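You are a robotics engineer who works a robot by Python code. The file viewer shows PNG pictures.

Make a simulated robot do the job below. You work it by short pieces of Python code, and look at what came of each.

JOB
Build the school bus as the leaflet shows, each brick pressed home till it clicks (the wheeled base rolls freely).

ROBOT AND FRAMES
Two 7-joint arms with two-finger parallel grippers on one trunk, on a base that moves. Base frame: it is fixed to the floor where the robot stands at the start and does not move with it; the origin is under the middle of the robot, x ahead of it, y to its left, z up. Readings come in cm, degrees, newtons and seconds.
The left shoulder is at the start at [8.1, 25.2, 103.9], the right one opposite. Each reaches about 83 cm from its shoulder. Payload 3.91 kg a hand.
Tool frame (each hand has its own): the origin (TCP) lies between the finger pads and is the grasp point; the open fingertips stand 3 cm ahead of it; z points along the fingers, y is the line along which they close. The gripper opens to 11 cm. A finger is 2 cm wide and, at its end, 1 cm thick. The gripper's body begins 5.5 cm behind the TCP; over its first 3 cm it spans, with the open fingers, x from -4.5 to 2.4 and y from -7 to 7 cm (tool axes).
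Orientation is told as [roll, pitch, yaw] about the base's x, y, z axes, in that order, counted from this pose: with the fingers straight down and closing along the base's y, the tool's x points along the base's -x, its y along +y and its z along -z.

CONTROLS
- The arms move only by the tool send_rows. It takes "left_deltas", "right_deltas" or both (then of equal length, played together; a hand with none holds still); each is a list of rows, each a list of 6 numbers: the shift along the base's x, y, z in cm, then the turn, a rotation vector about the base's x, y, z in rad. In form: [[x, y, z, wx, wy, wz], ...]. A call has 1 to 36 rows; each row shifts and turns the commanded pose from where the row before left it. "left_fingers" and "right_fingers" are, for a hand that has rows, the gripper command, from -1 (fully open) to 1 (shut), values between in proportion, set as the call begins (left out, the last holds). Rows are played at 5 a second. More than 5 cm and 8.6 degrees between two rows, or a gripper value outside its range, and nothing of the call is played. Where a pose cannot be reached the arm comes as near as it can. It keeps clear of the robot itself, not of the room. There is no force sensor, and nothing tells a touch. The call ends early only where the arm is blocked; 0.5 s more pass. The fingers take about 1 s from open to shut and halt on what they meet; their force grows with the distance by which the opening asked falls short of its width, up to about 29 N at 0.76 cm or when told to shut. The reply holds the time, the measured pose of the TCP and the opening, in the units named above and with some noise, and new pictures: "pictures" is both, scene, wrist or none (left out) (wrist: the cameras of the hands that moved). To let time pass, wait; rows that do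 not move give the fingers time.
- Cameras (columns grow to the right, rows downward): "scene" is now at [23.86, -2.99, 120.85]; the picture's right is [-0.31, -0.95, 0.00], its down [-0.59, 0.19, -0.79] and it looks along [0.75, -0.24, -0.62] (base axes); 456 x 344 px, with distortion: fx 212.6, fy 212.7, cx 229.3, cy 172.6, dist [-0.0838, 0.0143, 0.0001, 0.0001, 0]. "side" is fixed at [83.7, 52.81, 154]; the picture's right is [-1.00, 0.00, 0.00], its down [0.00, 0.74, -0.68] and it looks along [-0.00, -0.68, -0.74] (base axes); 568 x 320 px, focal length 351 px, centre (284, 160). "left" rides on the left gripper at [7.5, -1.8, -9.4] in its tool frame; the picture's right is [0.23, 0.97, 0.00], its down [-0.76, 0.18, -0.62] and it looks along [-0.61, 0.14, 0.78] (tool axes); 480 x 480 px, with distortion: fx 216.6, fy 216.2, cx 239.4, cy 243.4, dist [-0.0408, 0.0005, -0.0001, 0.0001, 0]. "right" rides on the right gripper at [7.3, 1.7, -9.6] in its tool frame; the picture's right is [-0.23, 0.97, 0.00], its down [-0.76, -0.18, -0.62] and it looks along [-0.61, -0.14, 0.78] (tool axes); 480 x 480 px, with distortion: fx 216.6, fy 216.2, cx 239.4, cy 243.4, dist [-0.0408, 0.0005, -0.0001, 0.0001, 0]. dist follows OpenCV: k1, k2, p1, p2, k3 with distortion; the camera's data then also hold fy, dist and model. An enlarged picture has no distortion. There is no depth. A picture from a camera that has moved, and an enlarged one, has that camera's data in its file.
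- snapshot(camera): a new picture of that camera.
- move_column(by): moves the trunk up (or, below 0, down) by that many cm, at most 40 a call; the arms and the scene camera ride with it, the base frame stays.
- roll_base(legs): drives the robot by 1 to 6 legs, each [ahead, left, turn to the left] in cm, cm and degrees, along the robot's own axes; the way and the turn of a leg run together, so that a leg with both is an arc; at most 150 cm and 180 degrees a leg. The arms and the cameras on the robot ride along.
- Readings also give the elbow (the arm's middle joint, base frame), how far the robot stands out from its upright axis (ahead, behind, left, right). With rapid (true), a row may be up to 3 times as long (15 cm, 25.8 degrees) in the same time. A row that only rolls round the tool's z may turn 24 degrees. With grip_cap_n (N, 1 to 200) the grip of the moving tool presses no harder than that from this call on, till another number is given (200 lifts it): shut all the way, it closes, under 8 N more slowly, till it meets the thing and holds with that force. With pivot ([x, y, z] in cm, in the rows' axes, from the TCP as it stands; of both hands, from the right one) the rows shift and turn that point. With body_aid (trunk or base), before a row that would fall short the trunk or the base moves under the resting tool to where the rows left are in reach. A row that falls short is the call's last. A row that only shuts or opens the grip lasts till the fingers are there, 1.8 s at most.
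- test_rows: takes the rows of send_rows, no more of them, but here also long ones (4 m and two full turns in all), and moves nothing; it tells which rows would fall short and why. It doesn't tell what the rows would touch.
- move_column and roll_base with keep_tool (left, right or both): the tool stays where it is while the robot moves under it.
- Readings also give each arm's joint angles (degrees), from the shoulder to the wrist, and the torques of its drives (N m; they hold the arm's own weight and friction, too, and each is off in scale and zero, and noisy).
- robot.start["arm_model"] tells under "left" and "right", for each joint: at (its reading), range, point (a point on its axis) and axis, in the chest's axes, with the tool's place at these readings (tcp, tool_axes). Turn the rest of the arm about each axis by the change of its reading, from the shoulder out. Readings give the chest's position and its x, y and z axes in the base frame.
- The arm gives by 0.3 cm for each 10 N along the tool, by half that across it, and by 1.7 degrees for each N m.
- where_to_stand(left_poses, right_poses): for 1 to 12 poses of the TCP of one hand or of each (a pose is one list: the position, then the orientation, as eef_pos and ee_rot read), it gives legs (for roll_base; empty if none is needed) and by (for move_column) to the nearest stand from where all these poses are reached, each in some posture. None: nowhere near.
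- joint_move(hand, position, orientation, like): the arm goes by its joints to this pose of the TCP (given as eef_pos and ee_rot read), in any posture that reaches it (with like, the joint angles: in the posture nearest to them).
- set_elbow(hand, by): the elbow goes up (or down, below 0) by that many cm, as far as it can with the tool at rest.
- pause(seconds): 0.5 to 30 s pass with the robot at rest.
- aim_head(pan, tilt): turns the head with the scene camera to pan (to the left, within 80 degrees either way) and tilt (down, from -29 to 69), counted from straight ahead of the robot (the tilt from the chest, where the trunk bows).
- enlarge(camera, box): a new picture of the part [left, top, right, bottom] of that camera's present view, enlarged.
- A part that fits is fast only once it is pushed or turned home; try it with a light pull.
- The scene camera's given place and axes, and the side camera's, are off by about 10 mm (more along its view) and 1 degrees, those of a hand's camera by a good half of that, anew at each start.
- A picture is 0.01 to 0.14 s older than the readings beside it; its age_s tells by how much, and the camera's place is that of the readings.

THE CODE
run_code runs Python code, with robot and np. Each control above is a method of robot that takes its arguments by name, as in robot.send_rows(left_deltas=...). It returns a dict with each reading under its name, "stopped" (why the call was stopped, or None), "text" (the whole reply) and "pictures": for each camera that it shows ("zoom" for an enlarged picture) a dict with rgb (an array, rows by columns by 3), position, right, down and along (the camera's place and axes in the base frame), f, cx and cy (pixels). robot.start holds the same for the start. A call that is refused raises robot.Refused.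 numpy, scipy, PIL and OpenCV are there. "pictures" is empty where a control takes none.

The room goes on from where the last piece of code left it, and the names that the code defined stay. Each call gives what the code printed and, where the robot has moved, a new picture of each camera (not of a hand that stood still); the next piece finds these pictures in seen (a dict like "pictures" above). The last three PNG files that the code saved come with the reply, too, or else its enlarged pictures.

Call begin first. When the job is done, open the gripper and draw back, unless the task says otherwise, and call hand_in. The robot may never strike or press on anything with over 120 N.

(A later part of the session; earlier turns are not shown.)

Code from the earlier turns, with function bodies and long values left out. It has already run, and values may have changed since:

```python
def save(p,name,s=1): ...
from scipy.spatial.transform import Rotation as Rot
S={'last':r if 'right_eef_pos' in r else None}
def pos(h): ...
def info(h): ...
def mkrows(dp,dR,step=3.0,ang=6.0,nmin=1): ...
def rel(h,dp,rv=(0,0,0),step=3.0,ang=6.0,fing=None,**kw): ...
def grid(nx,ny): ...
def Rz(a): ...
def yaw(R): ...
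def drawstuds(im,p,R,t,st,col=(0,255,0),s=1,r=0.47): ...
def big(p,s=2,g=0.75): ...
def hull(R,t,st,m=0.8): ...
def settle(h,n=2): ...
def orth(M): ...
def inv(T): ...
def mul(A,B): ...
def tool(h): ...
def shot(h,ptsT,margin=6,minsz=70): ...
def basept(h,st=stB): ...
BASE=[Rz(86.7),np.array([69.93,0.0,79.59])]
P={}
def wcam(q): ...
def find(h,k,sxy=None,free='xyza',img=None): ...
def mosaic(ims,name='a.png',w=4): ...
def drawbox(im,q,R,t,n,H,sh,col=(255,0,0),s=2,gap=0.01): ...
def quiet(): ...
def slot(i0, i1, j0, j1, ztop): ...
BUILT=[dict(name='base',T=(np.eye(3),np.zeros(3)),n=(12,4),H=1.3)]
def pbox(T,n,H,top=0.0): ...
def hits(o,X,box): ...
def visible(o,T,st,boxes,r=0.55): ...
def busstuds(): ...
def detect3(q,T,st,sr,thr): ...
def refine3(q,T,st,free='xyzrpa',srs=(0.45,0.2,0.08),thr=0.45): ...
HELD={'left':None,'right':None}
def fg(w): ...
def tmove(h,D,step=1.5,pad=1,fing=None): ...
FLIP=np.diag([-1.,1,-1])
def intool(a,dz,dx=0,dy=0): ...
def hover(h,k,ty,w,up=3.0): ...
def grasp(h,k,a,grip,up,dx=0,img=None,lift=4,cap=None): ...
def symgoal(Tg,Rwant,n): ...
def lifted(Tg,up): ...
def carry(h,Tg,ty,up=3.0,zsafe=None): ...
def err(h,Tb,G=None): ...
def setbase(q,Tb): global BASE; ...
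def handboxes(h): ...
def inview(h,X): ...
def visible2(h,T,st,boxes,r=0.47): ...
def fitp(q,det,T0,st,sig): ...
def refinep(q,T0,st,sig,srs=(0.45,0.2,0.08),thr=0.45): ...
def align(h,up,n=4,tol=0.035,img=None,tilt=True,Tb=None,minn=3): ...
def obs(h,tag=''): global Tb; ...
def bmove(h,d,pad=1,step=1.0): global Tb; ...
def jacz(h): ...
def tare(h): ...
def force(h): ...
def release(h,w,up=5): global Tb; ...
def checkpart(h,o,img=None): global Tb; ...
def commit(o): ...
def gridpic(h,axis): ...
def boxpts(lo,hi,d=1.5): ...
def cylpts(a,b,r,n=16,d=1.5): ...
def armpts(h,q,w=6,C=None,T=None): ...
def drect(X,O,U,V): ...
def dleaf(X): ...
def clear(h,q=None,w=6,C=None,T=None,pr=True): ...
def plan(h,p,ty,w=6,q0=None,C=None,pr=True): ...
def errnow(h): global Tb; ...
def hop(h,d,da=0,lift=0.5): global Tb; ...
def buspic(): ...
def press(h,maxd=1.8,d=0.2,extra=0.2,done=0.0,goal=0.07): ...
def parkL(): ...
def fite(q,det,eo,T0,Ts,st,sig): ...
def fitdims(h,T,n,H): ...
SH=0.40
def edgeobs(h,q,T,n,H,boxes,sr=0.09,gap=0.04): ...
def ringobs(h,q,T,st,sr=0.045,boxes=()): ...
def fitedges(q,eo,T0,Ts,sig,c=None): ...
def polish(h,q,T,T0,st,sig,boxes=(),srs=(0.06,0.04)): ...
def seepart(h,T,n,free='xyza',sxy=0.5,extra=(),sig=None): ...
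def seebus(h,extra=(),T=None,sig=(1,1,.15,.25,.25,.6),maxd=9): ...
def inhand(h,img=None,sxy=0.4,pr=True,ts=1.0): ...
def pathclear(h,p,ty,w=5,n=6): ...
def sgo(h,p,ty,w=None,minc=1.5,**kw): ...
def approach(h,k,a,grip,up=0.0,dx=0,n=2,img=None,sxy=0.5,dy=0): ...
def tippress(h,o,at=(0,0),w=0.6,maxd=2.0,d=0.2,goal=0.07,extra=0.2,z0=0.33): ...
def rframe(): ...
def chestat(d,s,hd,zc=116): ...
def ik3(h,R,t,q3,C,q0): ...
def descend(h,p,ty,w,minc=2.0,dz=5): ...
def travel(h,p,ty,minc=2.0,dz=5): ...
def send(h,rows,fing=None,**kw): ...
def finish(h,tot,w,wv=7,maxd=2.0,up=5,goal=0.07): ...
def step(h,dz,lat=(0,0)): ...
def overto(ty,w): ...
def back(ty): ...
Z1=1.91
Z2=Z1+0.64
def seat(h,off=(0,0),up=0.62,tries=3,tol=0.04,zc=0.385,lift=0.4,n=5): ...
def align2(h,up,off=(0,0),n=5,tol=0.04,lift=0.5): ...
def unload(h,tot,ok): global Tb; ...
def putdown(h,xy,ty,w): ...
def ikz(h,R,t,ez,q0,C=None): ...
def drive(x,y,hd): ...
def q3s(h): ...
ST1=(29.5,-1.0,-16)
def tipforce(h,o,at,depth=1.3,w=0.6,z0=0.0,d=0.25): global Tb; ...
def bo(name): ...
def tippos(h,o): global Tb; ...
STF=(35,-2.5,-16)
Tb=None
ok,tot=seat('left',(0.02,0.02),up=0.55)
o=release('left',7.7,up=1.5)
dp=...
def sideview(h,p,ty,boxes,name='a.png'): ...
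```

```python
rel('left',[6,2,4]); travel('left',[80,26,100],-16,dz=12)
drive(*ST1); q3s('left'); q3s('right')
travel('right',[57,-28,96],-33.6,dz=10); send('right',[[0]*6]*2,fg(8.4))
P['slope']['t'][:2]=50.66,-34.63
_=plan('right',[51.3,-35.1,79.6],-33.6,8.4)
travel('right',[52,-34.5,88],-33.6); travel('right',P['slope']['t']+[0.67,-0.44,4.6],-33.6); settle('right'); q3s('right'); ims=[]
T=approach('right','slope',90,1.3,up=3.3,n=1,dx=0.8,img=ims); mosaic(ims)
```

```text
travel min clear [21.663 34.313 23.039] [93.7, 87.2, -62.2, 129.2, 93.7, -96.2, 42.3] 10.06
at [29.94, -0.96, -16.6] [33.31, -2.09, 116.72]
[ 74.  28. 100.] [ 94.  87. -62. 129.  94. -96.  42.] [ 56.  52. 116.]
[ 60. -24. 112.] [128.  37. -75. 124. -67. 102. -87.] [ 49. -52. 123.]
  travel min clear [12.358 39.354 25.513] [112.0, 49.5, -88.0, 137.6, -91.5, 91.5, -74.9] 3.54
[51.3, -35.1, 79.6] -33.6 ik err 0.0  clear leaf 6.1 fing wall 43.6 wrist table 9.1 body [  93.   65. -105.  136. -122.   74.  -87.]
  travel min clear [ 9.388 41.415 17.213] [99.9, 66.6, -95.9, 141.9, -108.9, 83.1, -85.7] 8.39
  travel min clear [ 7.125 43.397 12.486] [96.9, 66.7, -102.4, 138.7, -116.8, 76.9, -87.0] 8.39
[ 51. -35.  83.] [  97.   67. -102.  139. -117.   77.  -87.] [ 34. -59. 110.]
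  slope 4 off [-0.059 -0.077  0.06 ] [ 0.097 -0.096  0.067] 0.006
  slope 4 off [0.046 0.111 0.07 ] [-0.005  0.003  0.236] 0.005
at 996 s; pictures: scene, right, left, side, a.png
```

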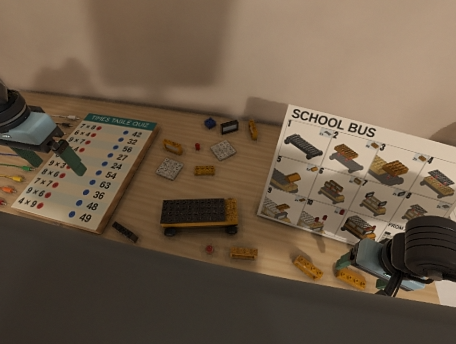

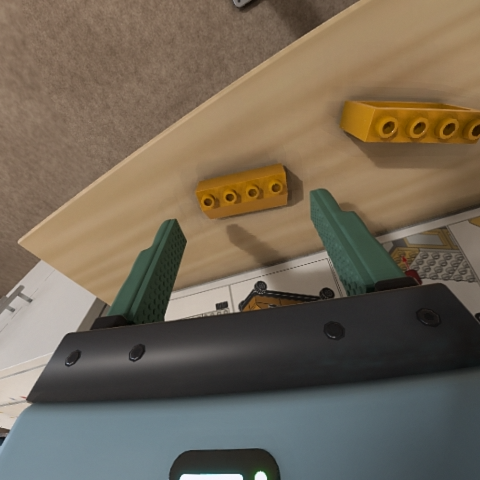

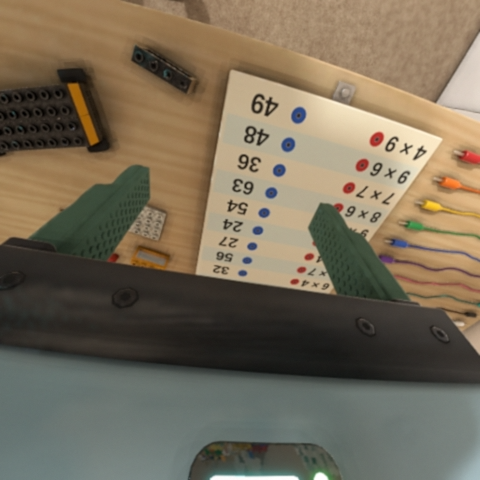

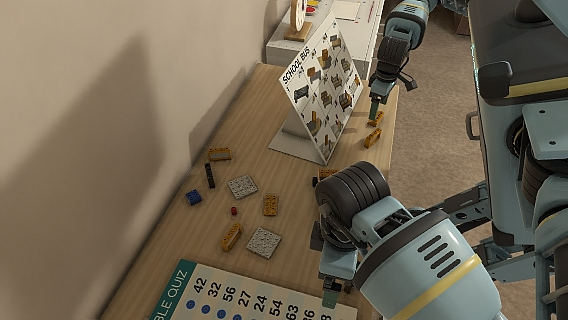

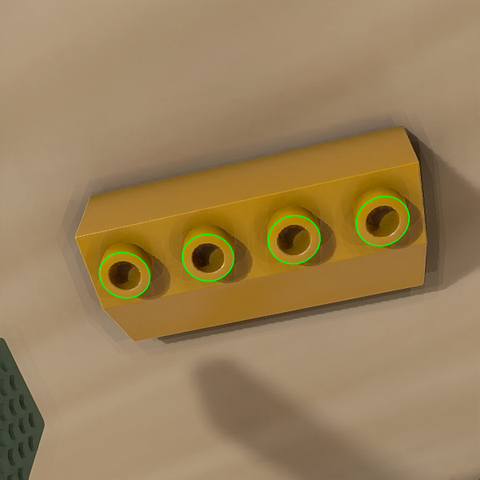

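```python
_inh=inhand
def inhand(h,img=None,sxy=0.4,pr=True,ts=None):
    return _inh(h,img,sxy,pr,ts if ts is not None else (1.0 if min(HELD[h]['n'])>1 else 0.25))
ims=[]; T=grasp('right','slope',90,1.4,3.3,dx=0.8,img=ims,lift=6,cap=200)
travel('right',[58,-26,89],-50,dz=8); travel('right',[66,-10,90],-92.6,dz=10); q3s('right')
carry('right',slot(10,10,0,3,Z1+1.92),-92.6,up=2.0); inhand('right',ims); clear('right',w=6.4)
Tb=None; errnow('right'); setbase(S['q'],Tb)
align2('right',1.3,(-0.2,0),n=2,tol=.08); align2('right',0.55,(-0.2,0),n=1,tol=.12); ims.append(buspic()); mosaic(ims)
```

```text
slope 4 off [-0.052  0.012  0.376] [-0.4    0.106  0.082] 0.005
  slope 4 off [ 0.041 -0.021 -0.045] [-0.003  0.003  0.053] 0.005
  width 6.26
  held 4 [0.834 0.055 1.156] ang [ 0.028 -0.003 89.99 ] 0.005 w 6.26
  travel min clear [ 7.509 39.894 16.778] [101.2, 44.7, -92.4, 133.2, -105.1, 88.2, -57.5] 6.26
  travel min clear [ 6.399 35.106 18.892] [100.6, 12.2, -88.3, 109.3, -103.0, 93.2, -7.7] 6.26
[ 66. -10.  90.] [ 101.   12.  -88.  109. -103.   93.   -8.] [ 58. -40. 108.]
  held 4 [0.822 0.057 1.17 ] ang [ 0.015 -0.017 90.079] 0.005 w 6.26
  clear leaf 7.2 fing wall 33.7 body table 16.1 body [  98.    6.  -90.   97. -106.   90.  -13.]
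  align it1 n19 [-0.221  0.059  1.39 ] [-0.013 -0.112 -0.114]
  align it1 n19 [-0.112  0.007  0.431] [-0.031 -0.149 -0.175]
at 1009 s; pictures: scene, right, side, a.png
```

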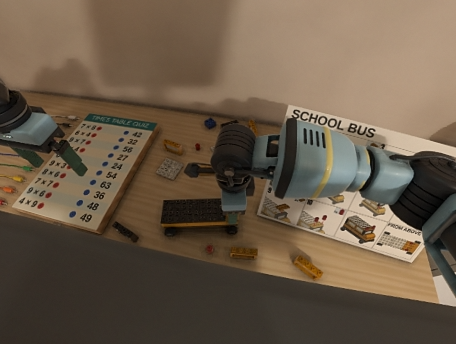

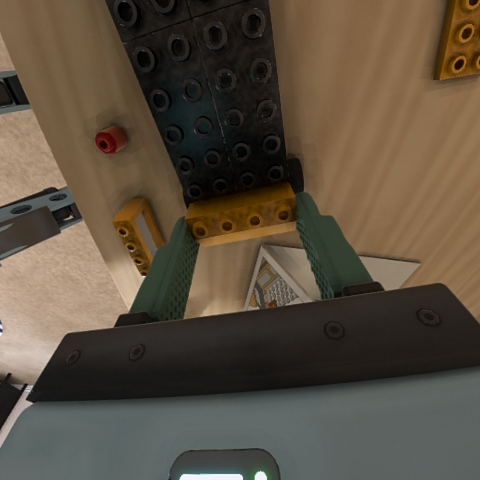

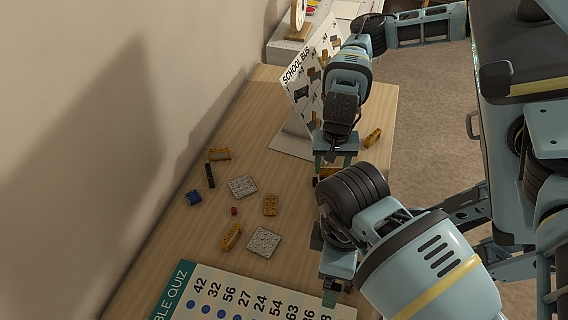

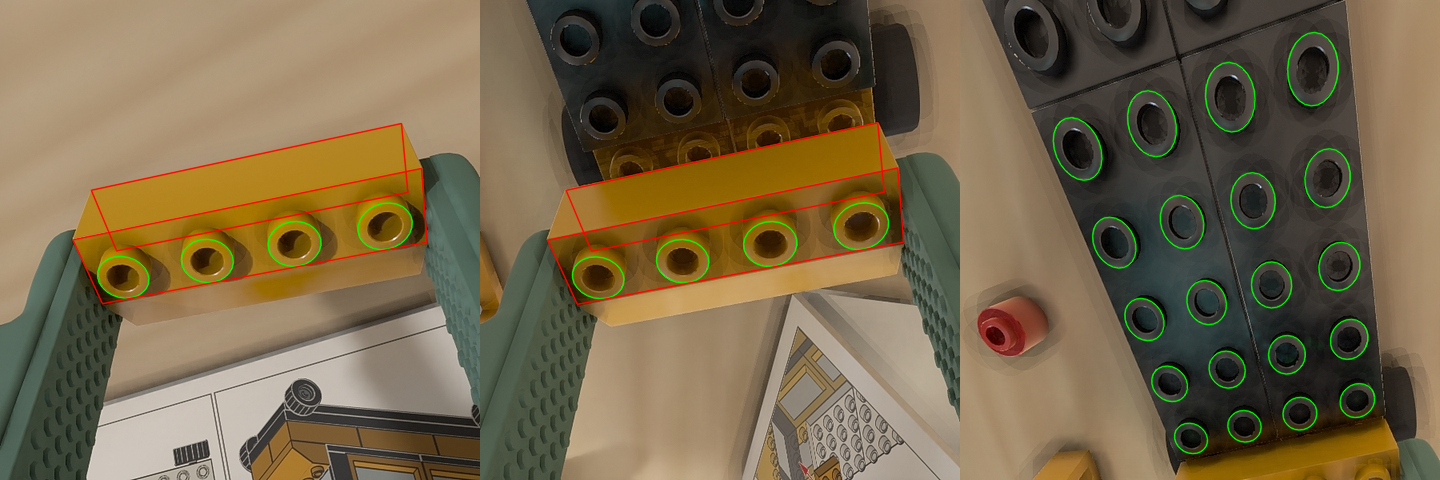

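```python
ok,tot=seat('right',(-0.02,0),up=0.55); print(ok,tot)
if ok:
    ok,tot=press('right',done=tot,maxd=2.2,extra=0.35); ims=[]; inhand('right',ims); ims.append(buspic()); mosaic(ims); print(ok,tot)
    unload('right',tot,ok)
```

```text
align it1 n19 [-0.003 -0.001  0.597] [-0.02  -0.122 -0.164]
  -0.15 hz1.17 F-1 n20 [-0.02  0.01  0.49] [-0.  -0.1 -0.2]
  -0.15 hz1.17 F1 n20 [0.   0.   0.38] [ 0.  -0.1 -0.1]
  -0.15 hz1.17 F2 n20 [-0.01  0.01  0.36] [-0.1 -0.1  0. ]
  -0.15 hz1.18 F6 n20 [-0.01  0.01  0.31] [-0.1 -0.2  0. ]
True 0.3434098462037976
  -0.20 hz1.17 F11 n20 [-0.02  0.01  0.29] [-0.2 -0.3  0.1]
  -0.20 hz1.17 F14 n19 [-0.02  0.02  0.28] [-0.3 -0.3  0. ]
  -0.20 hz1.17 F18 n20 [-0.02  0.02  0.26] [-0.4 -0.4  0.1]
  -0.20 hz1.17 F16 n20 [-0.02  0.02 -0.02] [-0.3 -0.3  0. ]
  -0.35 hz1.17 F22 n19 [-0.01  0.02 -0.01] [-0.3 -0.3  0. ]
  held 4 [0.821 0.055 1.171] ang [ 0.008 -0.024 90.107] 0.005 w 6.26
True 1.4934098462037975
  unloaded F 3
at 1016 s; pictures: scene, right, side, a.png
```

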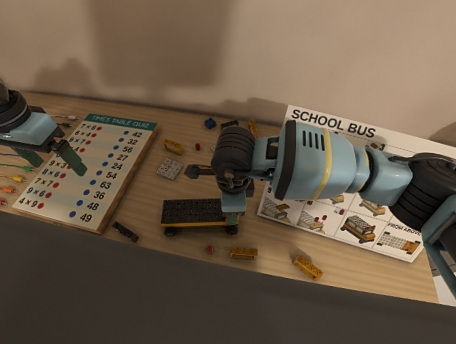

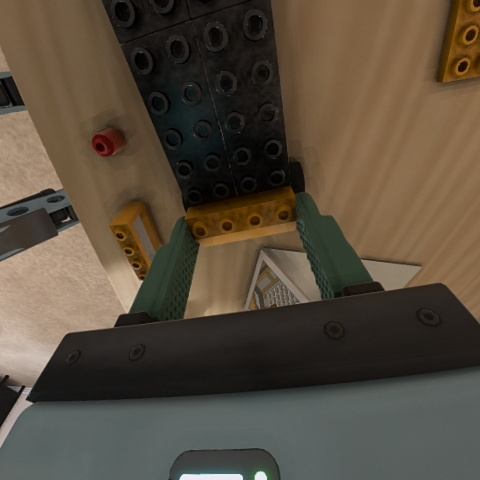

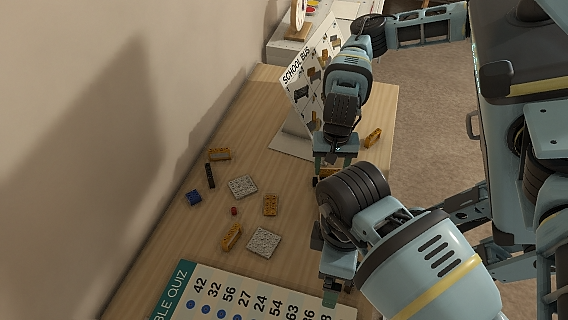

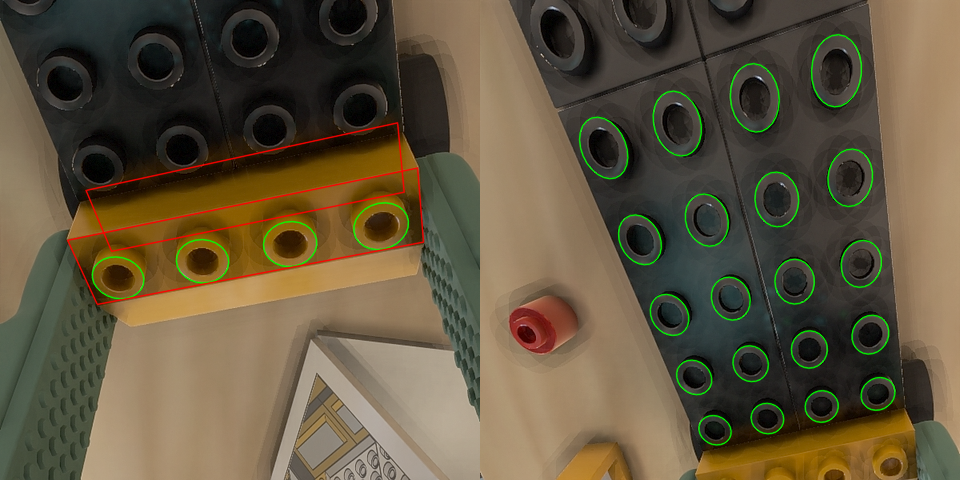

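```python
o=release('right',7.6,up=5); dp,da=checkpart('right',o)
if abs(dp[2])<0.08: commit(o)
BUILT.append(dict(name='slopefront',T=(Rz(90),np.array([-8.8,0,Z1+1.0])),n=(4,1),H=1.0,nostuds=True))
def busstuds(): return np.vstack([b['T'][1]+grid(*b['n'])@b['T'][0].T for b in BUILT if not b.get('nostuds')])
send('right',[[0]*6]*2,-1); travel('right',[66,-6,90],-20,dz=10)
sideview('right',[64.5,-7,87],-20,[(-10.5,-5,3.2,-1,4.5)])
```

```text
check slope bus 22/22 e0.012 part 4 e0.005 [0.002 0.016 0.004] [-0.005 -0.007 -0.258] BASE [70.024  0.29  79.59 ] 87.37
  travel min clear [ 9.875 34.645 19.176] [104.7, 5.4, -92.7, 105.2, -100.5, 89.0, -76.4] 10.96
  travel min clear [ 9.025 34.845 16.367] [102.0, 7.5, -95.7, 107.8, -104.3, 86.8, -75.0] 10.96
at 1025 s; pictures: scene, right, side, a.png
```

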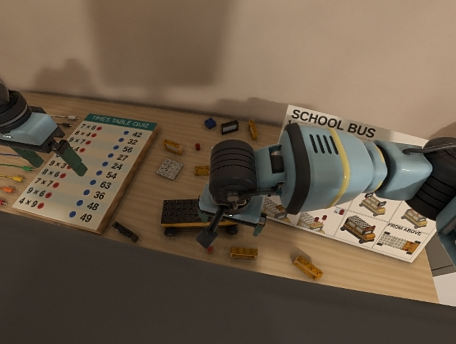

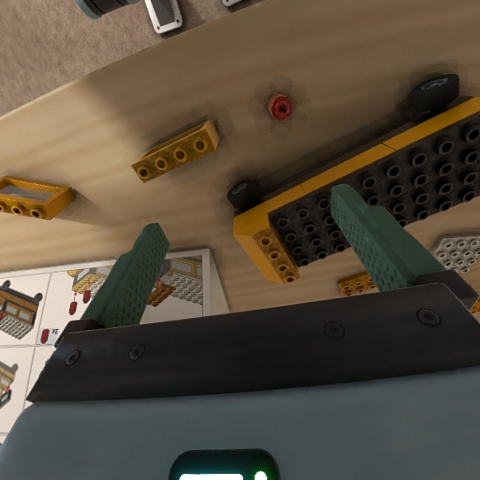

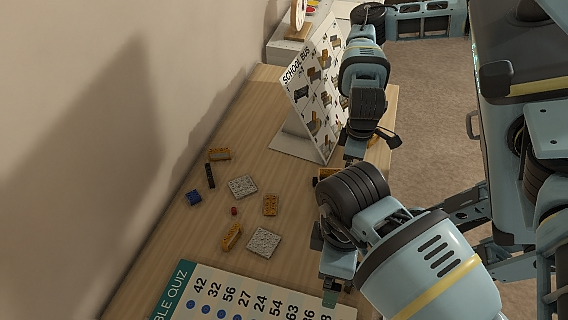

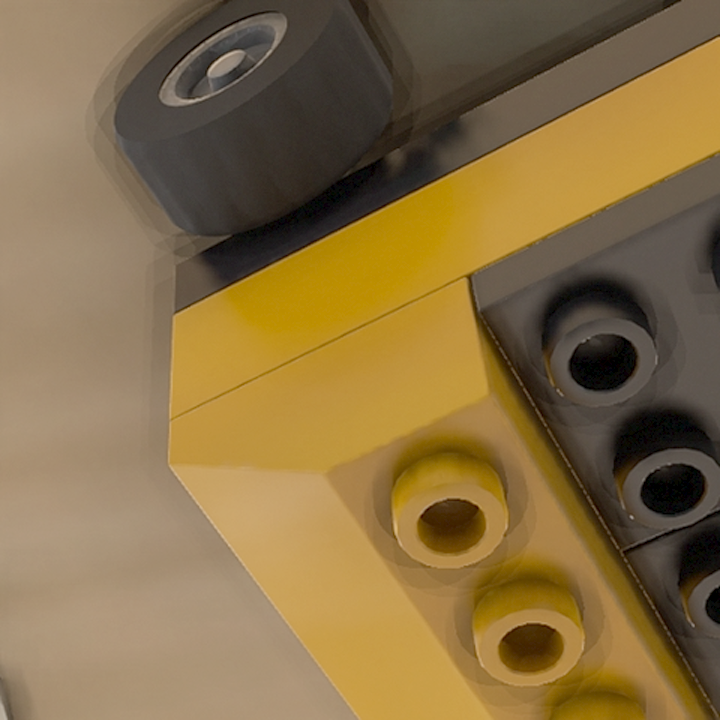

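```python
def inhand(h,img=None,sxy=0.4,pr=True,ts=None):
    o=HELD[h]
    if o['H']<3: return _inh(h,img,sxy,pr,ts if ts is not None else (1.0 if min(o['n'])>1 else 0.25))
    T0=(FLIP@Rz(yaw(FLIP@o['T'][0])),o['T'][1])
    T,st,det,e,q=seepart(h,o['T'] if not sxy else T0,o['n'],sxy=sxy,sig=(1,1,.5,.25,.25,3)); ne=0
    if len(det)>=2:
        bx=handboxes(h)+(S.get('occ') or (lambda:[]))()
        for sr in (0.1,0.05):
            e1=ringobs(h,q,T,grid(*o['n']),0.04,bx); e2=edgeobs(h,q,T,o['n'],o['H']-0.01,bx,sr); ne=len(e2)
            T,e=fitedges(q,e1+e2,(T0[0],T[1]),T,(1,1,.5,1.5,1.5,3))
    if pr: print('  held',len(det),ne,T[1],'ang',Rot.from_matrix(FLIP@T[0]).as_euler('xyz',degrees=True),round(e,3),'w',S['last'][h+'_grip_width'])
    if len(det)>=2 and e<0.02: o['T']=T
    else: print('  !! poor in-hand fit',len(det),e)
    if img is not None:
        q=shot(h,np.vstack([hull(*T,grid(*o['n']),1),hull(T[0],T[1]+T[0]@[0,0,-4.2],grid(*o['n']),1)])); im=big(q,1); drawstuds(im,q,*T,grid(*o['n'])); drawbox(im,q,*T,o['n'],o['H']-.03,SH,s=1,gap=0.04); img.append(im)
    return T
def err(h,Tb,G=None):
    """error of the held part's bottom centre, and its angles, in bus axes"""
    o=HELD[h]; G=G or o['G']; A=mul(inv(Tb),o['T']); b=np.array([0,0,-o['H']-SH]) if o['H']>3 else np.zeros(3)
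    return A[0]@b+A[1]-G[0]@b-G[1],np.degrees(Rot.from_matrix(A[0]@G[0].T).as_rotvec())
def pick(h,k,ty,a,grip,w,cap=200,lift=5,dx=0,zh=2.0):
    p=P[k]; send(h,[[0]*6]*2,fg(w)); off=Rz(ty)@[-dx,0,0]*-1
    travel(h,p['t']+off+[0,0,10],ty,dz=10); travel(h,p['t']+off+[0,0,3+zh],ty,dz=10); settle(h,1); ims=[]; up=zh+grip+SH-0.2
    approach(h,k,a,grip,up=up,n=1,dx=dx); grasp(h,k,a,grip,up,dx=dx,img=ims,lift=lift,cap=cap); return ims
Z3=Z2+3.84
travel('right',[63,-8,91],-100,dz=10)
ims=pick('right','W3',-100.2,0,1.3,3.6,lift=7)
carry('right',slot(5,8,3,3,Z3),-92.6,up=2.0,zsafe=92); inhand('right',ims); clear('right',w=1.5)
Tb=None; errnow('right'); setbase(S['q'],Tb); align2('right',0.9,(0,0),n=1,tol=.1); ims.append(buspic()); mosaic(ims)
```

```text
travel min clear [ 8.571 34.883 17.893] [99.1, 9.6, -86.4, 113.8, -103.7, 96.8, 6.6] 10.96
  travel min clear [ 9.424 35.505 19.882] [97.6, 13.7, -87.6, 122.2, -104.9, 97.1, 10.9] 3.61
  travel min clear [ 9.151 36.128 14.636] [93.2, 14.0, -92.8, 118.8, -111.9, 92.9, 8.5] 3.61
  W3 4 off [-0.111 -0.081  0.135] [-0.002 -0.096  0.036] 0.005
  W3 4 off [-0.034 -0.075  0.085] [-0.002  0.007  0.036] 0.005
  W3 4 off [ 0.048 -0.084  0.336] [-0.103  0.403  0.034] 0.005
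  W3 4 off [-0.015  0.033  0.023] [-0.002 -0.001  0.111] 0.005
  width 1.45
  held 3 49 [-0.004  0.058  1.293] ang [0.254 0.085 0.042] 0.006 w 1.45
  held 3 45 [0.039 0.065 1.233] ang [0.808 0.418 0.095] 0.006 w 1.45
  clear leaf 11.3 elbow wall 32.9 body table 18.7 body [ 100.   -6.  -88.   84. -105.   92.  -15.]
  align it1 n26 [0.025 0.064 0.811] [-0.937 -0.412  0.163]
at 1043 s; pictures: scene, right, side, a.png
```

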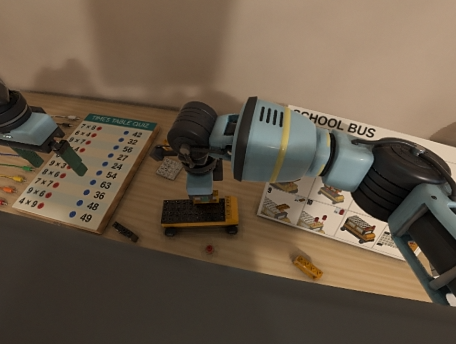

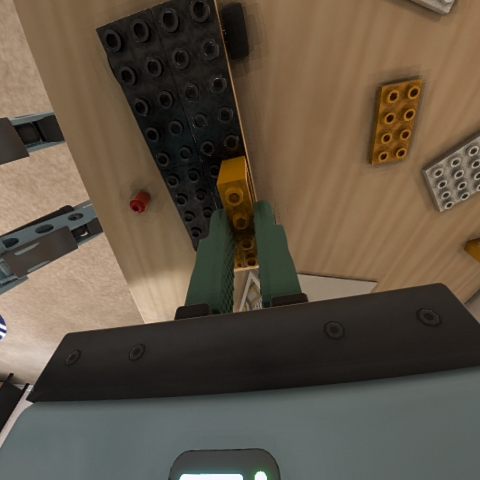

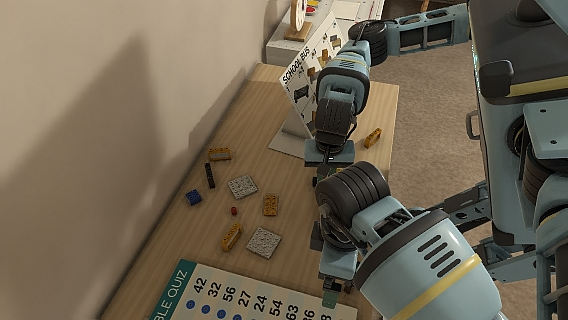

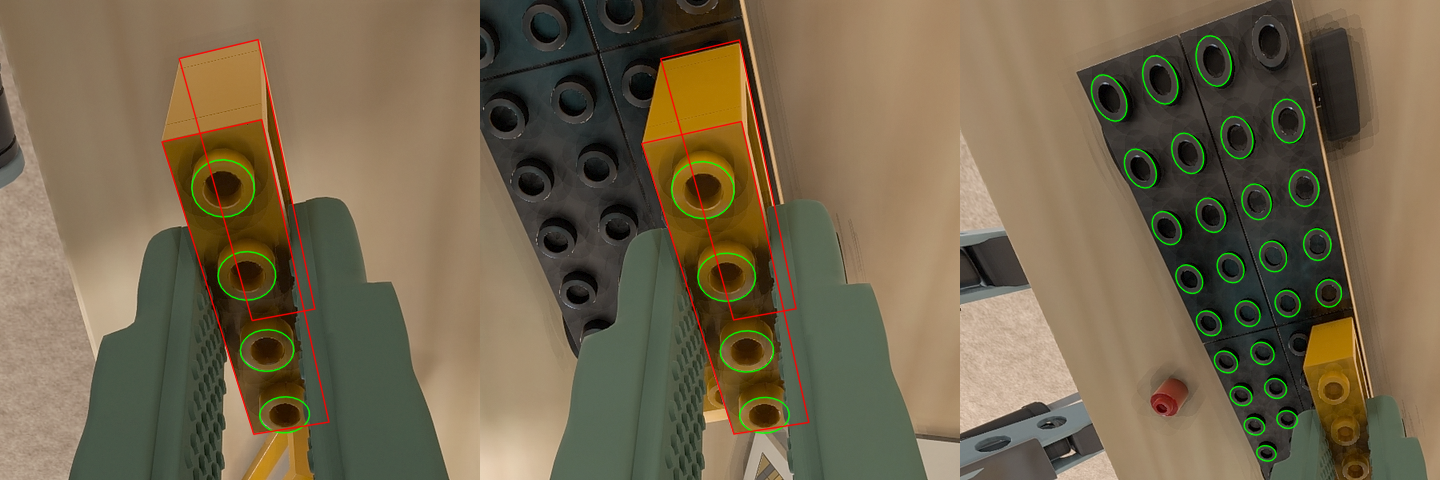

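```python
o=HELD['right']; o['T']=(FLIP@Rot.from_euler('xyz',[0.2,0.085,0.04],degrees=True).as_matrix(),np.array([-0.004,0.058,1.293])); o['frozen']=True
def slip(h):
    o=HELD[h]; T,st,det,e,q=seepart(h,o['T'],o['n'],sxy=0,sig=(1,1,.5,.05,.05,.1))
    d=T[1]-o['T'][1]
    if len(det)>=2 and e<0.02 and np.abs(d).max()>0.1: print('  slip',d); o['T']=(o['T'][0],T[1])
def step(h,dz,lat=(0,0)):
    bmove(h,[lat[0],lat[1],dz])
    if HELD[h].get('frozen'):
        if HELD[h]['n']!=(1,1): slip(h)
    else: inhand(h,sxy=0,pr=False)
    dp,da=errnow(h)
    print(f"  {dz:+.2f} hz{HELD[h]['T'][1][2]:.2f} F{force(h):.0f} n{S['nd']}",np.round(dp,2),np.round(da,1)); return dp,da
ok,tot=seat('right',(0,0),up=0.6); print(ok,tot)
if ok:
    ok,tot=press('right',done=tot,maxd=1.6,extra=0.3); print(ok,tot); unload('right',tot,ok)
quiet()
```

```text
align it5 n26 [0.06  0.087 0.555] [-0.386 -0.075  0.118]
  -0.15 hz1.29 F2 n25 [0.06 0.07 0.44] [-0.4 -0.1  0.1]
  -0.15 hz1.29 F4 n25 [0.04 0.02 0.39] [-0.5 -0.1  0. ]
  -0.15 hz1.29 F8 n25 [0.04 0.02 0.36] [-0.5 -0.1  0. ]
True 0.23524601430934397
  -0.20 hz1.29 F9 n25 [0.04 0.02 0.34] [-0.5 -0.1  0. ]
  -0.20 hz1.29 F10 n25 [0.04 0.02 0.11] [-0.5 -0.1  0. ]
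  -0.20 hz1.29 F12 n26 [0.04 0.02 0.06] [-0.5 -0.1  0. ]
  -0.30 hz1.29 F17 n26 [0.04 0.02 0.04] [-0.5 -0.2  0. ]
True 1.135246014309344
  unloaded F 5
at 1052 s; pictures: scene, right, side
```

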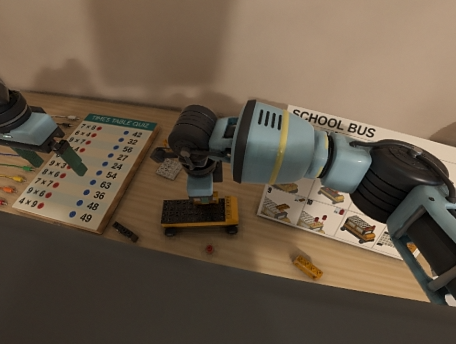

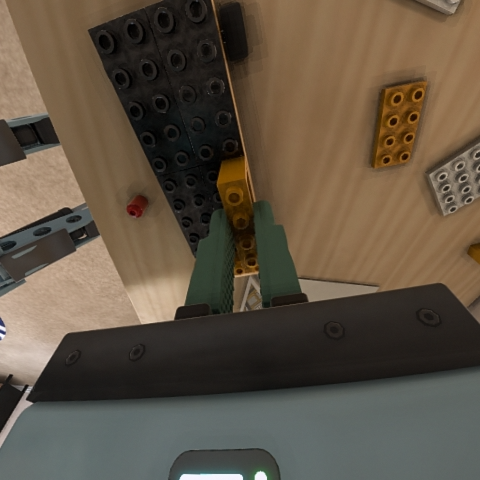

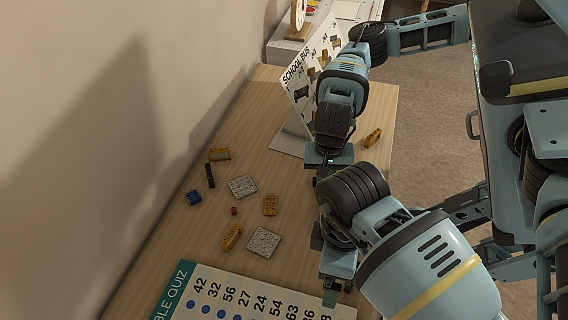

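```python
def checkpart(h,o,img=None):
    global Tb
    if Tb is None: Tb=mul(inv(tool(h)),BASE)
    others=[b for b in BUILT if b['name']!=o['name']]; keep=list(BUILT); BUILT[:]=others
    try:
        Tb,st,det,e,q=seebus(h,T=Tb,extra=[pbox(mul(Tb,o['G']),o['n'],o['H'],0.3)])
    finally: BUILT[:]=keep
    if e>0.03: raise RuntimeError('bus fit')
    setbase(q,Tb); boxes=[pbox(mul(Tb,b['T']),b['n'],b['H']) for b in others]; T0=mul(Tb,lifted(o['G'],0.05))
    if min(o['n'])>1: sig=(1,1,.5,2,2,3)
    elif o['n']==(1,1): sig=(1,1,.3,.1,.1,1)
    else: sig=(1,1,.5,.2,2,3) if abs(T0[0][0,0])>.7 else (1,1,.5,2,.2,3)
    T,st2,det2,e2,q2=seepart(h,T0,o['n'],sxy=0.4,extra=boxes,sig=sig)
    E=mul(inv(o['G']),mul(inv(Tb),T)); Rg=o['G'][0]; dp=Rg@E[1]; da=np.degrees(Rg@Rot.from_matrix(E[0]).as_rotvec())
    print(f"  check {o['name']} bus {len(det)}/{len(st)} e{e:.3f} part {len(det2)} e{e2:.3f}",dp,da,'BASE',BASE[1][:2],round(yaw(BASE[0]),2))
    if img is not None: im=big(q2,1); drawstuds(im,q2,*T,st2); img.append(im)
    return dp,da
bmove('right',[0,0,0.1]); o=release('right',2.8,up=4); send('right',[[0]*6]*3,fg(7)); Tb=None; dp,da=checkpart('right',o)
if abs(dp[2])<0.09: commit(o)
travel('right',[62,-12,93],-110,dz=10)
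P['W4']['t'][:2]=54.45,-24.54
ims=pick('right','W4',-135.7,0,1.3,3.6,lift=8); HELD['right']['frozen']=True; q3s('right')
travel('right',[60,-16,92],-110,dz=10)
carry('right',slot(5,8,0,0,Z3),-92.6,up=1.5,zsafe=92); slip('right')
Tb=None; errnow('right'); setbase(S['q'],Tb); align2('right',0.9,(0,0),n=1,tol=.1); ims.append(buspic()); mosaic(ims)
```

```text
check W3 bus 33/33 e0.014 part 4 e0.005 [0.031 0.035 0.036] [-0.009 -0.151  0.   ] BASE [70.076  0.306] 87.47
  travel min clear [ 9.427 34.851 21.531] [100.1, 16.1, -83.7, 119.6, -101.3, 99.0, 15.5] 6.96
  travel min clear [10.866 38.212 19.896] [93.9, 44.4, -83.6, 140.9, -105.9, 96.0, 34.0] 3.59
  travel min clear [ 8.36  40.737 14.622] [88.0, 43.9, -88.4, 137.0, -115.2, 92.7, 31.7] 3.59
  W4 4 off [-0.131  0.173  0.115] [-0.1    0.401 -0.369] 0.006
  W4 4 off [-0.014 -0.024  0.037] [-0.     0.002  0.137] 0.007
  W4 4 off [-0.001 -0.144  0.286] [0.299 0.1   0.119] 0.007
  W4 4 off [0.054 0.057 0.008] [-0.001 -0.005  0.169] 0.008
  width 1.44
  held 3 47 [0.033 0.06  1.327] ang [ 0.042  0.031 -0.085] 0.006 w 1.44
[ 54. -25.  90.] [  92.   45.  -84.  140. -107.   96.   33.] [ 45. -54. 106.]
  travel min clear [10.293 36.765 20.303] [98.8, 24.1, -84.3, 126.7, -102.0, 97.9, 15.1] 1.44
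  align it1 n28 [-0.013 -0.019  0.787] [ 0.571 -0.14  -0.218]
at 1074 s; pictures: scene, right, side, a.png
```

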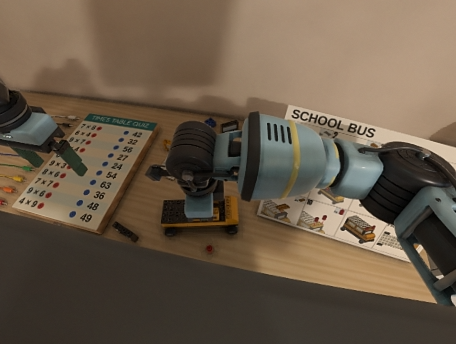

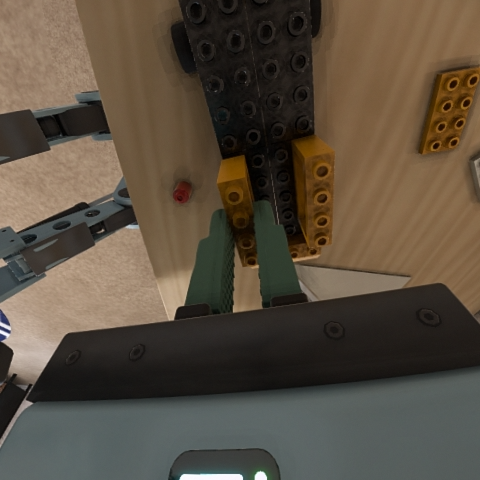

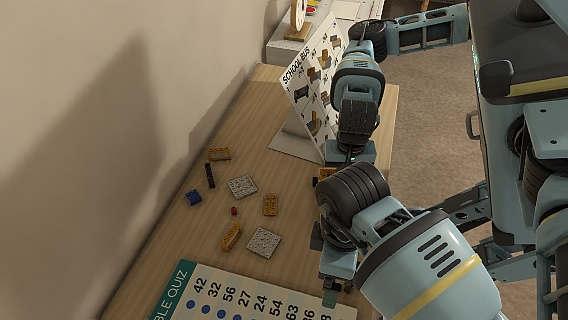

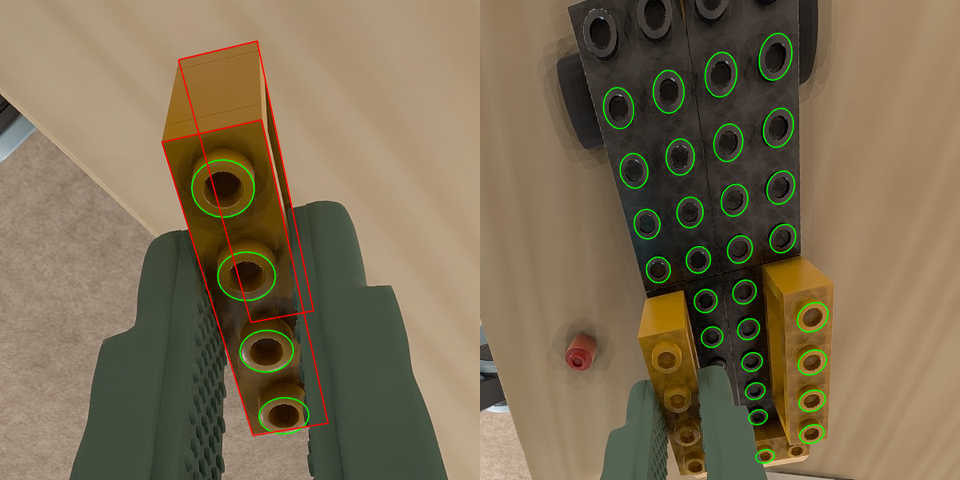

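```python
def fit_in(h,off,wrel,up=0.6,maxd=1.6,extra=0.3,lift=4,wv=7,goal=0.09):
    global Tb
    ok,tot=seat(h,off,up=up)
    if not ok: print('NOT SEATED'); return None
    ok,tot=press(h,done=tot,maxd=maxd,extra=extra,goal=goal); print(ok,round(tot,2)); unload(h,tot+0.08,ok)
    if not ok: return None
    o=release(h,wrel,up=lift); send(h,[[0]*6]*3,fg(wv)); Tb=None; ims=[]; dp,da=checkpart(h,o,ims); mosaic(ims)
    if abs(dp[2])<0.09 and np.abs(dp[:2]).max()<0.09: commit(o); print('committed',o['name'])
    return o
o=fit_in('right',(0,0),2.6,wv=9)
```

```text
align it1 n28 [-0.006 -0.01   0.72 ] [ 0.573 -0.16  -0.177]
  -0.15 hz1.33 F0 n28 [-0.09 -0.02  0.58] [ 0.6 -0.2 -0.2]
  -0.15 hz1.33 F-0 n28 [0.02 0.   0.45] [ 0.8 -0.2 -0.3]
  -0.15 hz1.33 F1 n28 [0.02 0.01 0.42] [ 0.6 -0.1 -0.3]
  -0.15 hz1.33 F5 n28 [0.02 0.01 0.39] [ 0.5 -0.2 -0.3]
  -0.15 hz1.33 F9 n28 [0.02 0.01 0.37] [ 0.3 -0.2 -0.3]
  -0.20 hz1.33 F8 n28 [0.02 0.01 0.17] [ 0.3 -0.3 -0.2]
  -0.20 hz1.33 F10 n28 [0.02 0.01 0.1 ] [ 0.5 -0.2 -0.3]
  -0.20 hz1.33 F14 n28 [0.02 0.01 0.09] [ 0.6 -0.  -0.3]
  -0.30 hz1.33 F19 n28 [0.02 0.01 0.07] [ 0.5 -0.1 -0.3]
True 1.27
  unloaded F 0
  check W4 bus 33/33 e0.015 part 4 e0.004 [ 0.009 -0.025  0.049] [-0.006 -0.188 -0.188] BASE [70.194  0.162] 87.65
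committed W4
at 1085 s; pictures: scene, right, side, a.png
```

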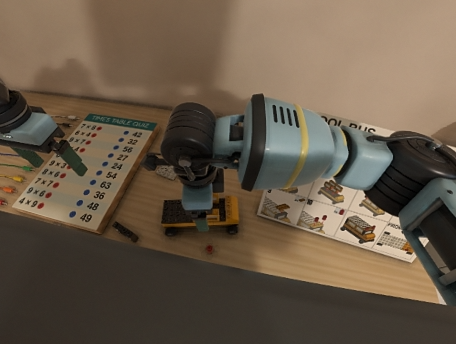

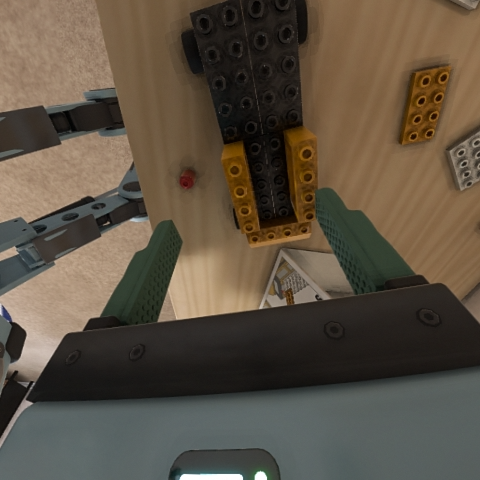

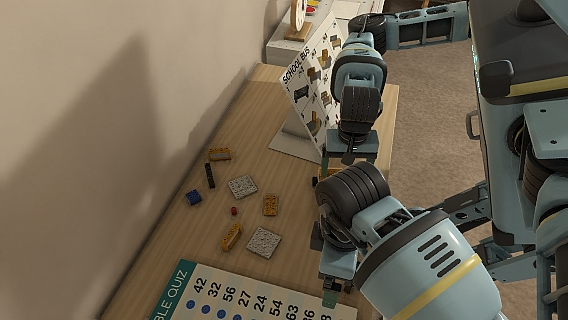

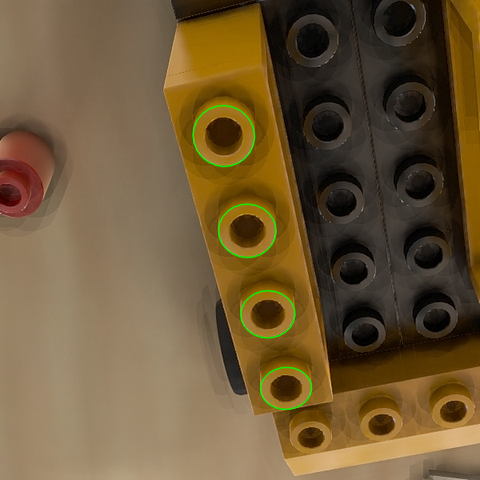

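```python
Z3=Z2+3.84+0.03
for b in BUILT:
    if b['name'] in('W3','W4'): b['T'][1][2]=Z3
def parkR():
    p=pos('right'); travel('right',[p[0]-2,p[1]-3,max(p[2]+3,98)],-50,dz=10); Rr,tr=rframe(); travel('right',tr+Rr@[35,-13,112],yaw(Rr),dz=12)
parkR(); travel('left',[80,22,100],-60,dz=12); drive(*STF)
ims=pick('left','W1',-119.9,0,1.3,3.6,lift=9); HELD['left']['frozen']=True; q3s('left')
travel('left',[75,5,93],-92.4,dz=10)
carry('left',slot(1,4,3,3,Z3),-92.4,up=4.6,zsafe=93); slip('left')
Tb=None; errnow('left'); setbase(S['q'],Tb); align2('left',4.5,(0.25,0),n=2,tol=.1); align2('left',0.9,(0.25,0),n=1,tol=.12); ims.append(buspic()); mosaic(ims)
```

```text
travel min clear [11.251 34.635 24.18 ] [108.6, 1.9, -82.5, 104.9, -94.0, 99.1, -44.2] 8.98
  travel min clear [12.969 35.059 32.267] [129.1, 37.1, -75.7, 124.2, -66.9, 101.6, -88.9] 8.98
  travel min clear [36.581 32.827 29.276] [94.5, 71.1, -60.9, 118.3, 89.6, -101.9, 2.1] 10.06
at [34.74, -2.38, -16.2] [38.29, -3.67, 116.72]
  travel min clear [27.865 13.597 19.659] [94.0, 44.6, -70.5, 88.8, 75.4, -93.9, -62.2] 3.58
  travel min clear [27.548 13.669 14.728] [89.5, 43.8, -71.7, 86.4, 72.2, -89.0, -63.5] 3.58
  W1 4 off [-0.026 -0.024  0.287] [0.2   0.204 0.102] 0.004
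  W1 4 off [-0.022 -0.044 -0.04 ] [0.    0.003 0.12 ] 0.005
  W1 4 off [ 0.041 -0.005  0.142] [-0.1   -0.199  0.057] 0.005
  W1 4 off [-0.04   0.061  0.046] [ 0.001 -0.003  0.057] 0.005
  W1 4 off [-0.012 -0.06   0.022] [ 0.001 -0.001  0.084] 0.005
  width 1.43
  held 3 62 [ 0.001 -0.054  1.324] ang [0.312 0.134 0.362] 0.007 w 1.43
[96.  9. 91.] [ 94.  45. -70.  89.  76. -95. -63.] [ 77.  34. 108.]
  travel min clear [20.349 20.176 20.71 ] [87.8, 47.7, -68.3, 131.7, 77.6, -102.1, 3.1] 1.43
  align it1 n17 [0.234 0.032 4.549] [-0.474 -0.028  0.151]
  align it1 n13 [0.244 0.066 0.843] [-0.513 -0.187  0.125]
at 1118 s; pictures: scene, right, left, side, a.png
```

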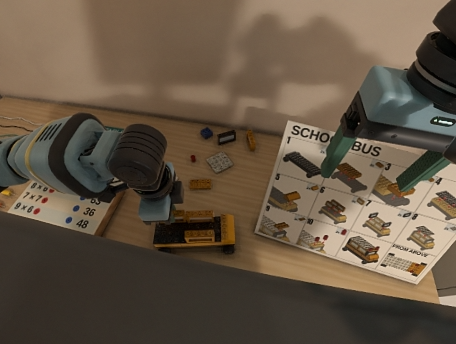

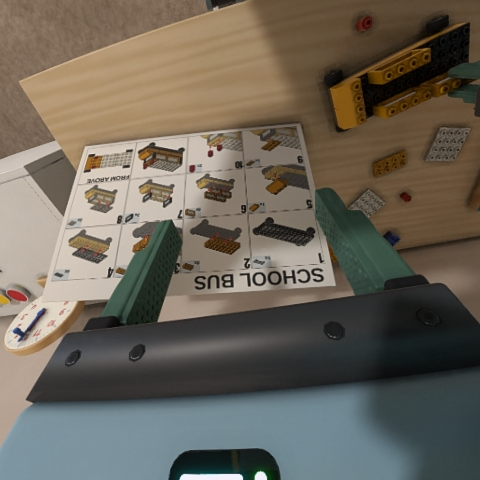

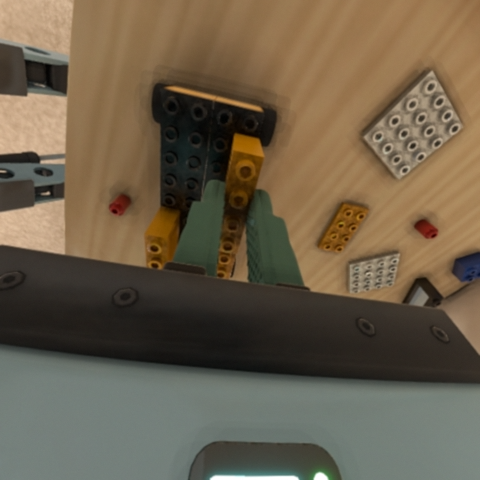

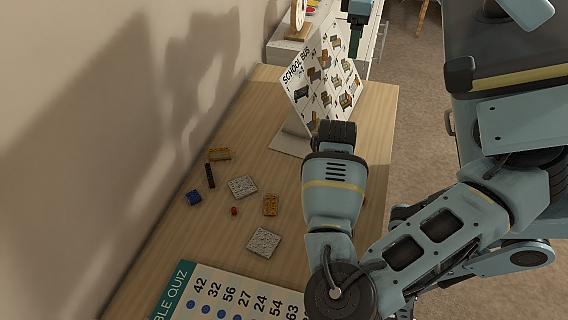

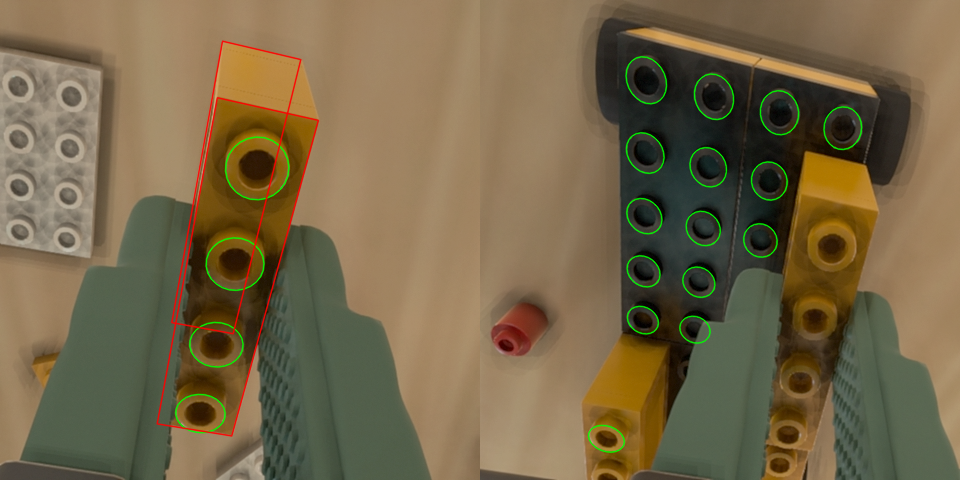

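```python
o=fit_in('left',(0.01,0),2.6,wv=9)
```

```text
align it3 n15 [ 0.015 -0.027  0.616] [-0.596 -0.225  0.156]
  -0.15 hz1.32 F0 n15 [ 0.09 -0.02  0.43] [-0.7 -0.1  0.2]
  -0.15 hz1.32 F3 n15 [0.03 0.01 0.35] [-0.6 -0.2  0.3]
  -0.15 hz1.32 F5 n14 [0.03 0.01 0.34] [-0.7 -0.2  0.3]
  -0.15 hz1.32 F6 n15 [0.03 0.01 0.3 ] [-0.8 -0.1  0.3]
  -0.20 hz1.32 F9 n14 [0.03 0.01 0.05] [-0.7 -0.1  0.2]
  -0.30 hz1.32 F12 n14 [0.03 0.01 0.02] [-0.7 -0.1  0.2]
True 0.82
  unloaded F 3
  check W1 bus 33/34 e0.013 part 4 e0.006 [0.025 0.025 0.048] [-0.002 -0.484 -0.089] BASE [70.125  0.006] 87.53
committed W1
at 1129 s; pictures: scene, left, side, a.png
```

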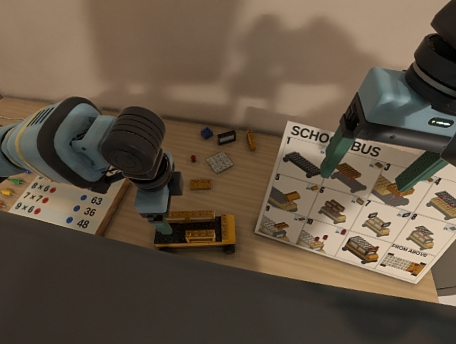

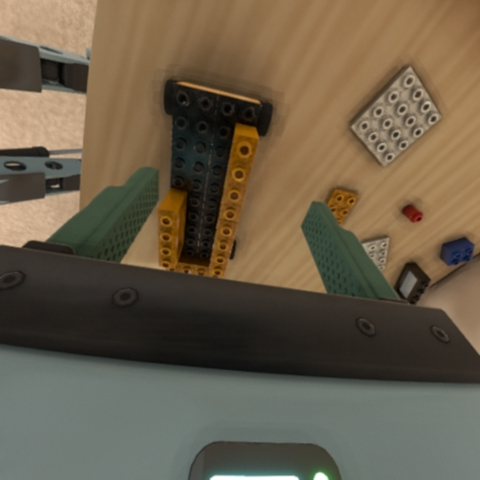

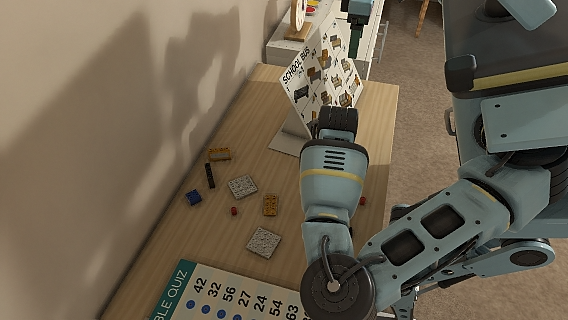

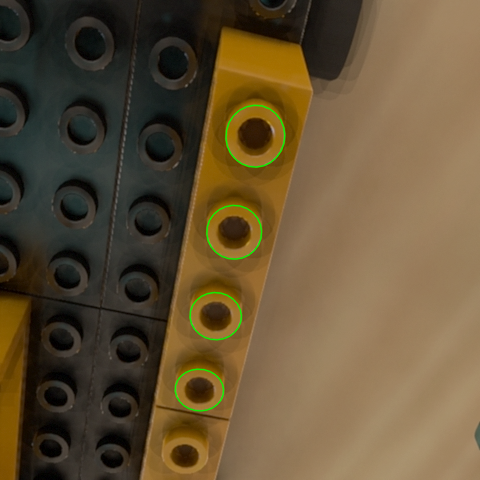

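```python
info('left'); info('right'); print(S['last']['robot x, y, heading'])
r=robot.snapshot(camera='side'); save(r['pictures']['side'],'a.png',2)
r=robot.snapshot(camera='scene'); save(r['pictures']['scene'],'b.png',2)
r=robot.snapshot(camera='left'); save(r['pictures']['left'],'c.png',1.5)
```

```text
left pos [72.59, 4.74, 91.29] rot [0.0, 0.1, -92.7] w 9.03 q [89.4, 47.2, -74.8, 134.8, 75.4, -99.1, 7.9] elb [75.45, 35.37, 106.21] stopped None
right pos [64.74, -24.9, 112.16] rot [0.4, 0.3, -16.6] w 8.98 q [128.9, 37.2, -75.8, 124.3, -67.0, 101.5, -88.8] elb [53.88, -52.76, 123.45] stopped None
[34.76, -2.39, -16.2]
at 1129 s; pictures: a.png, b.png, c.png
```

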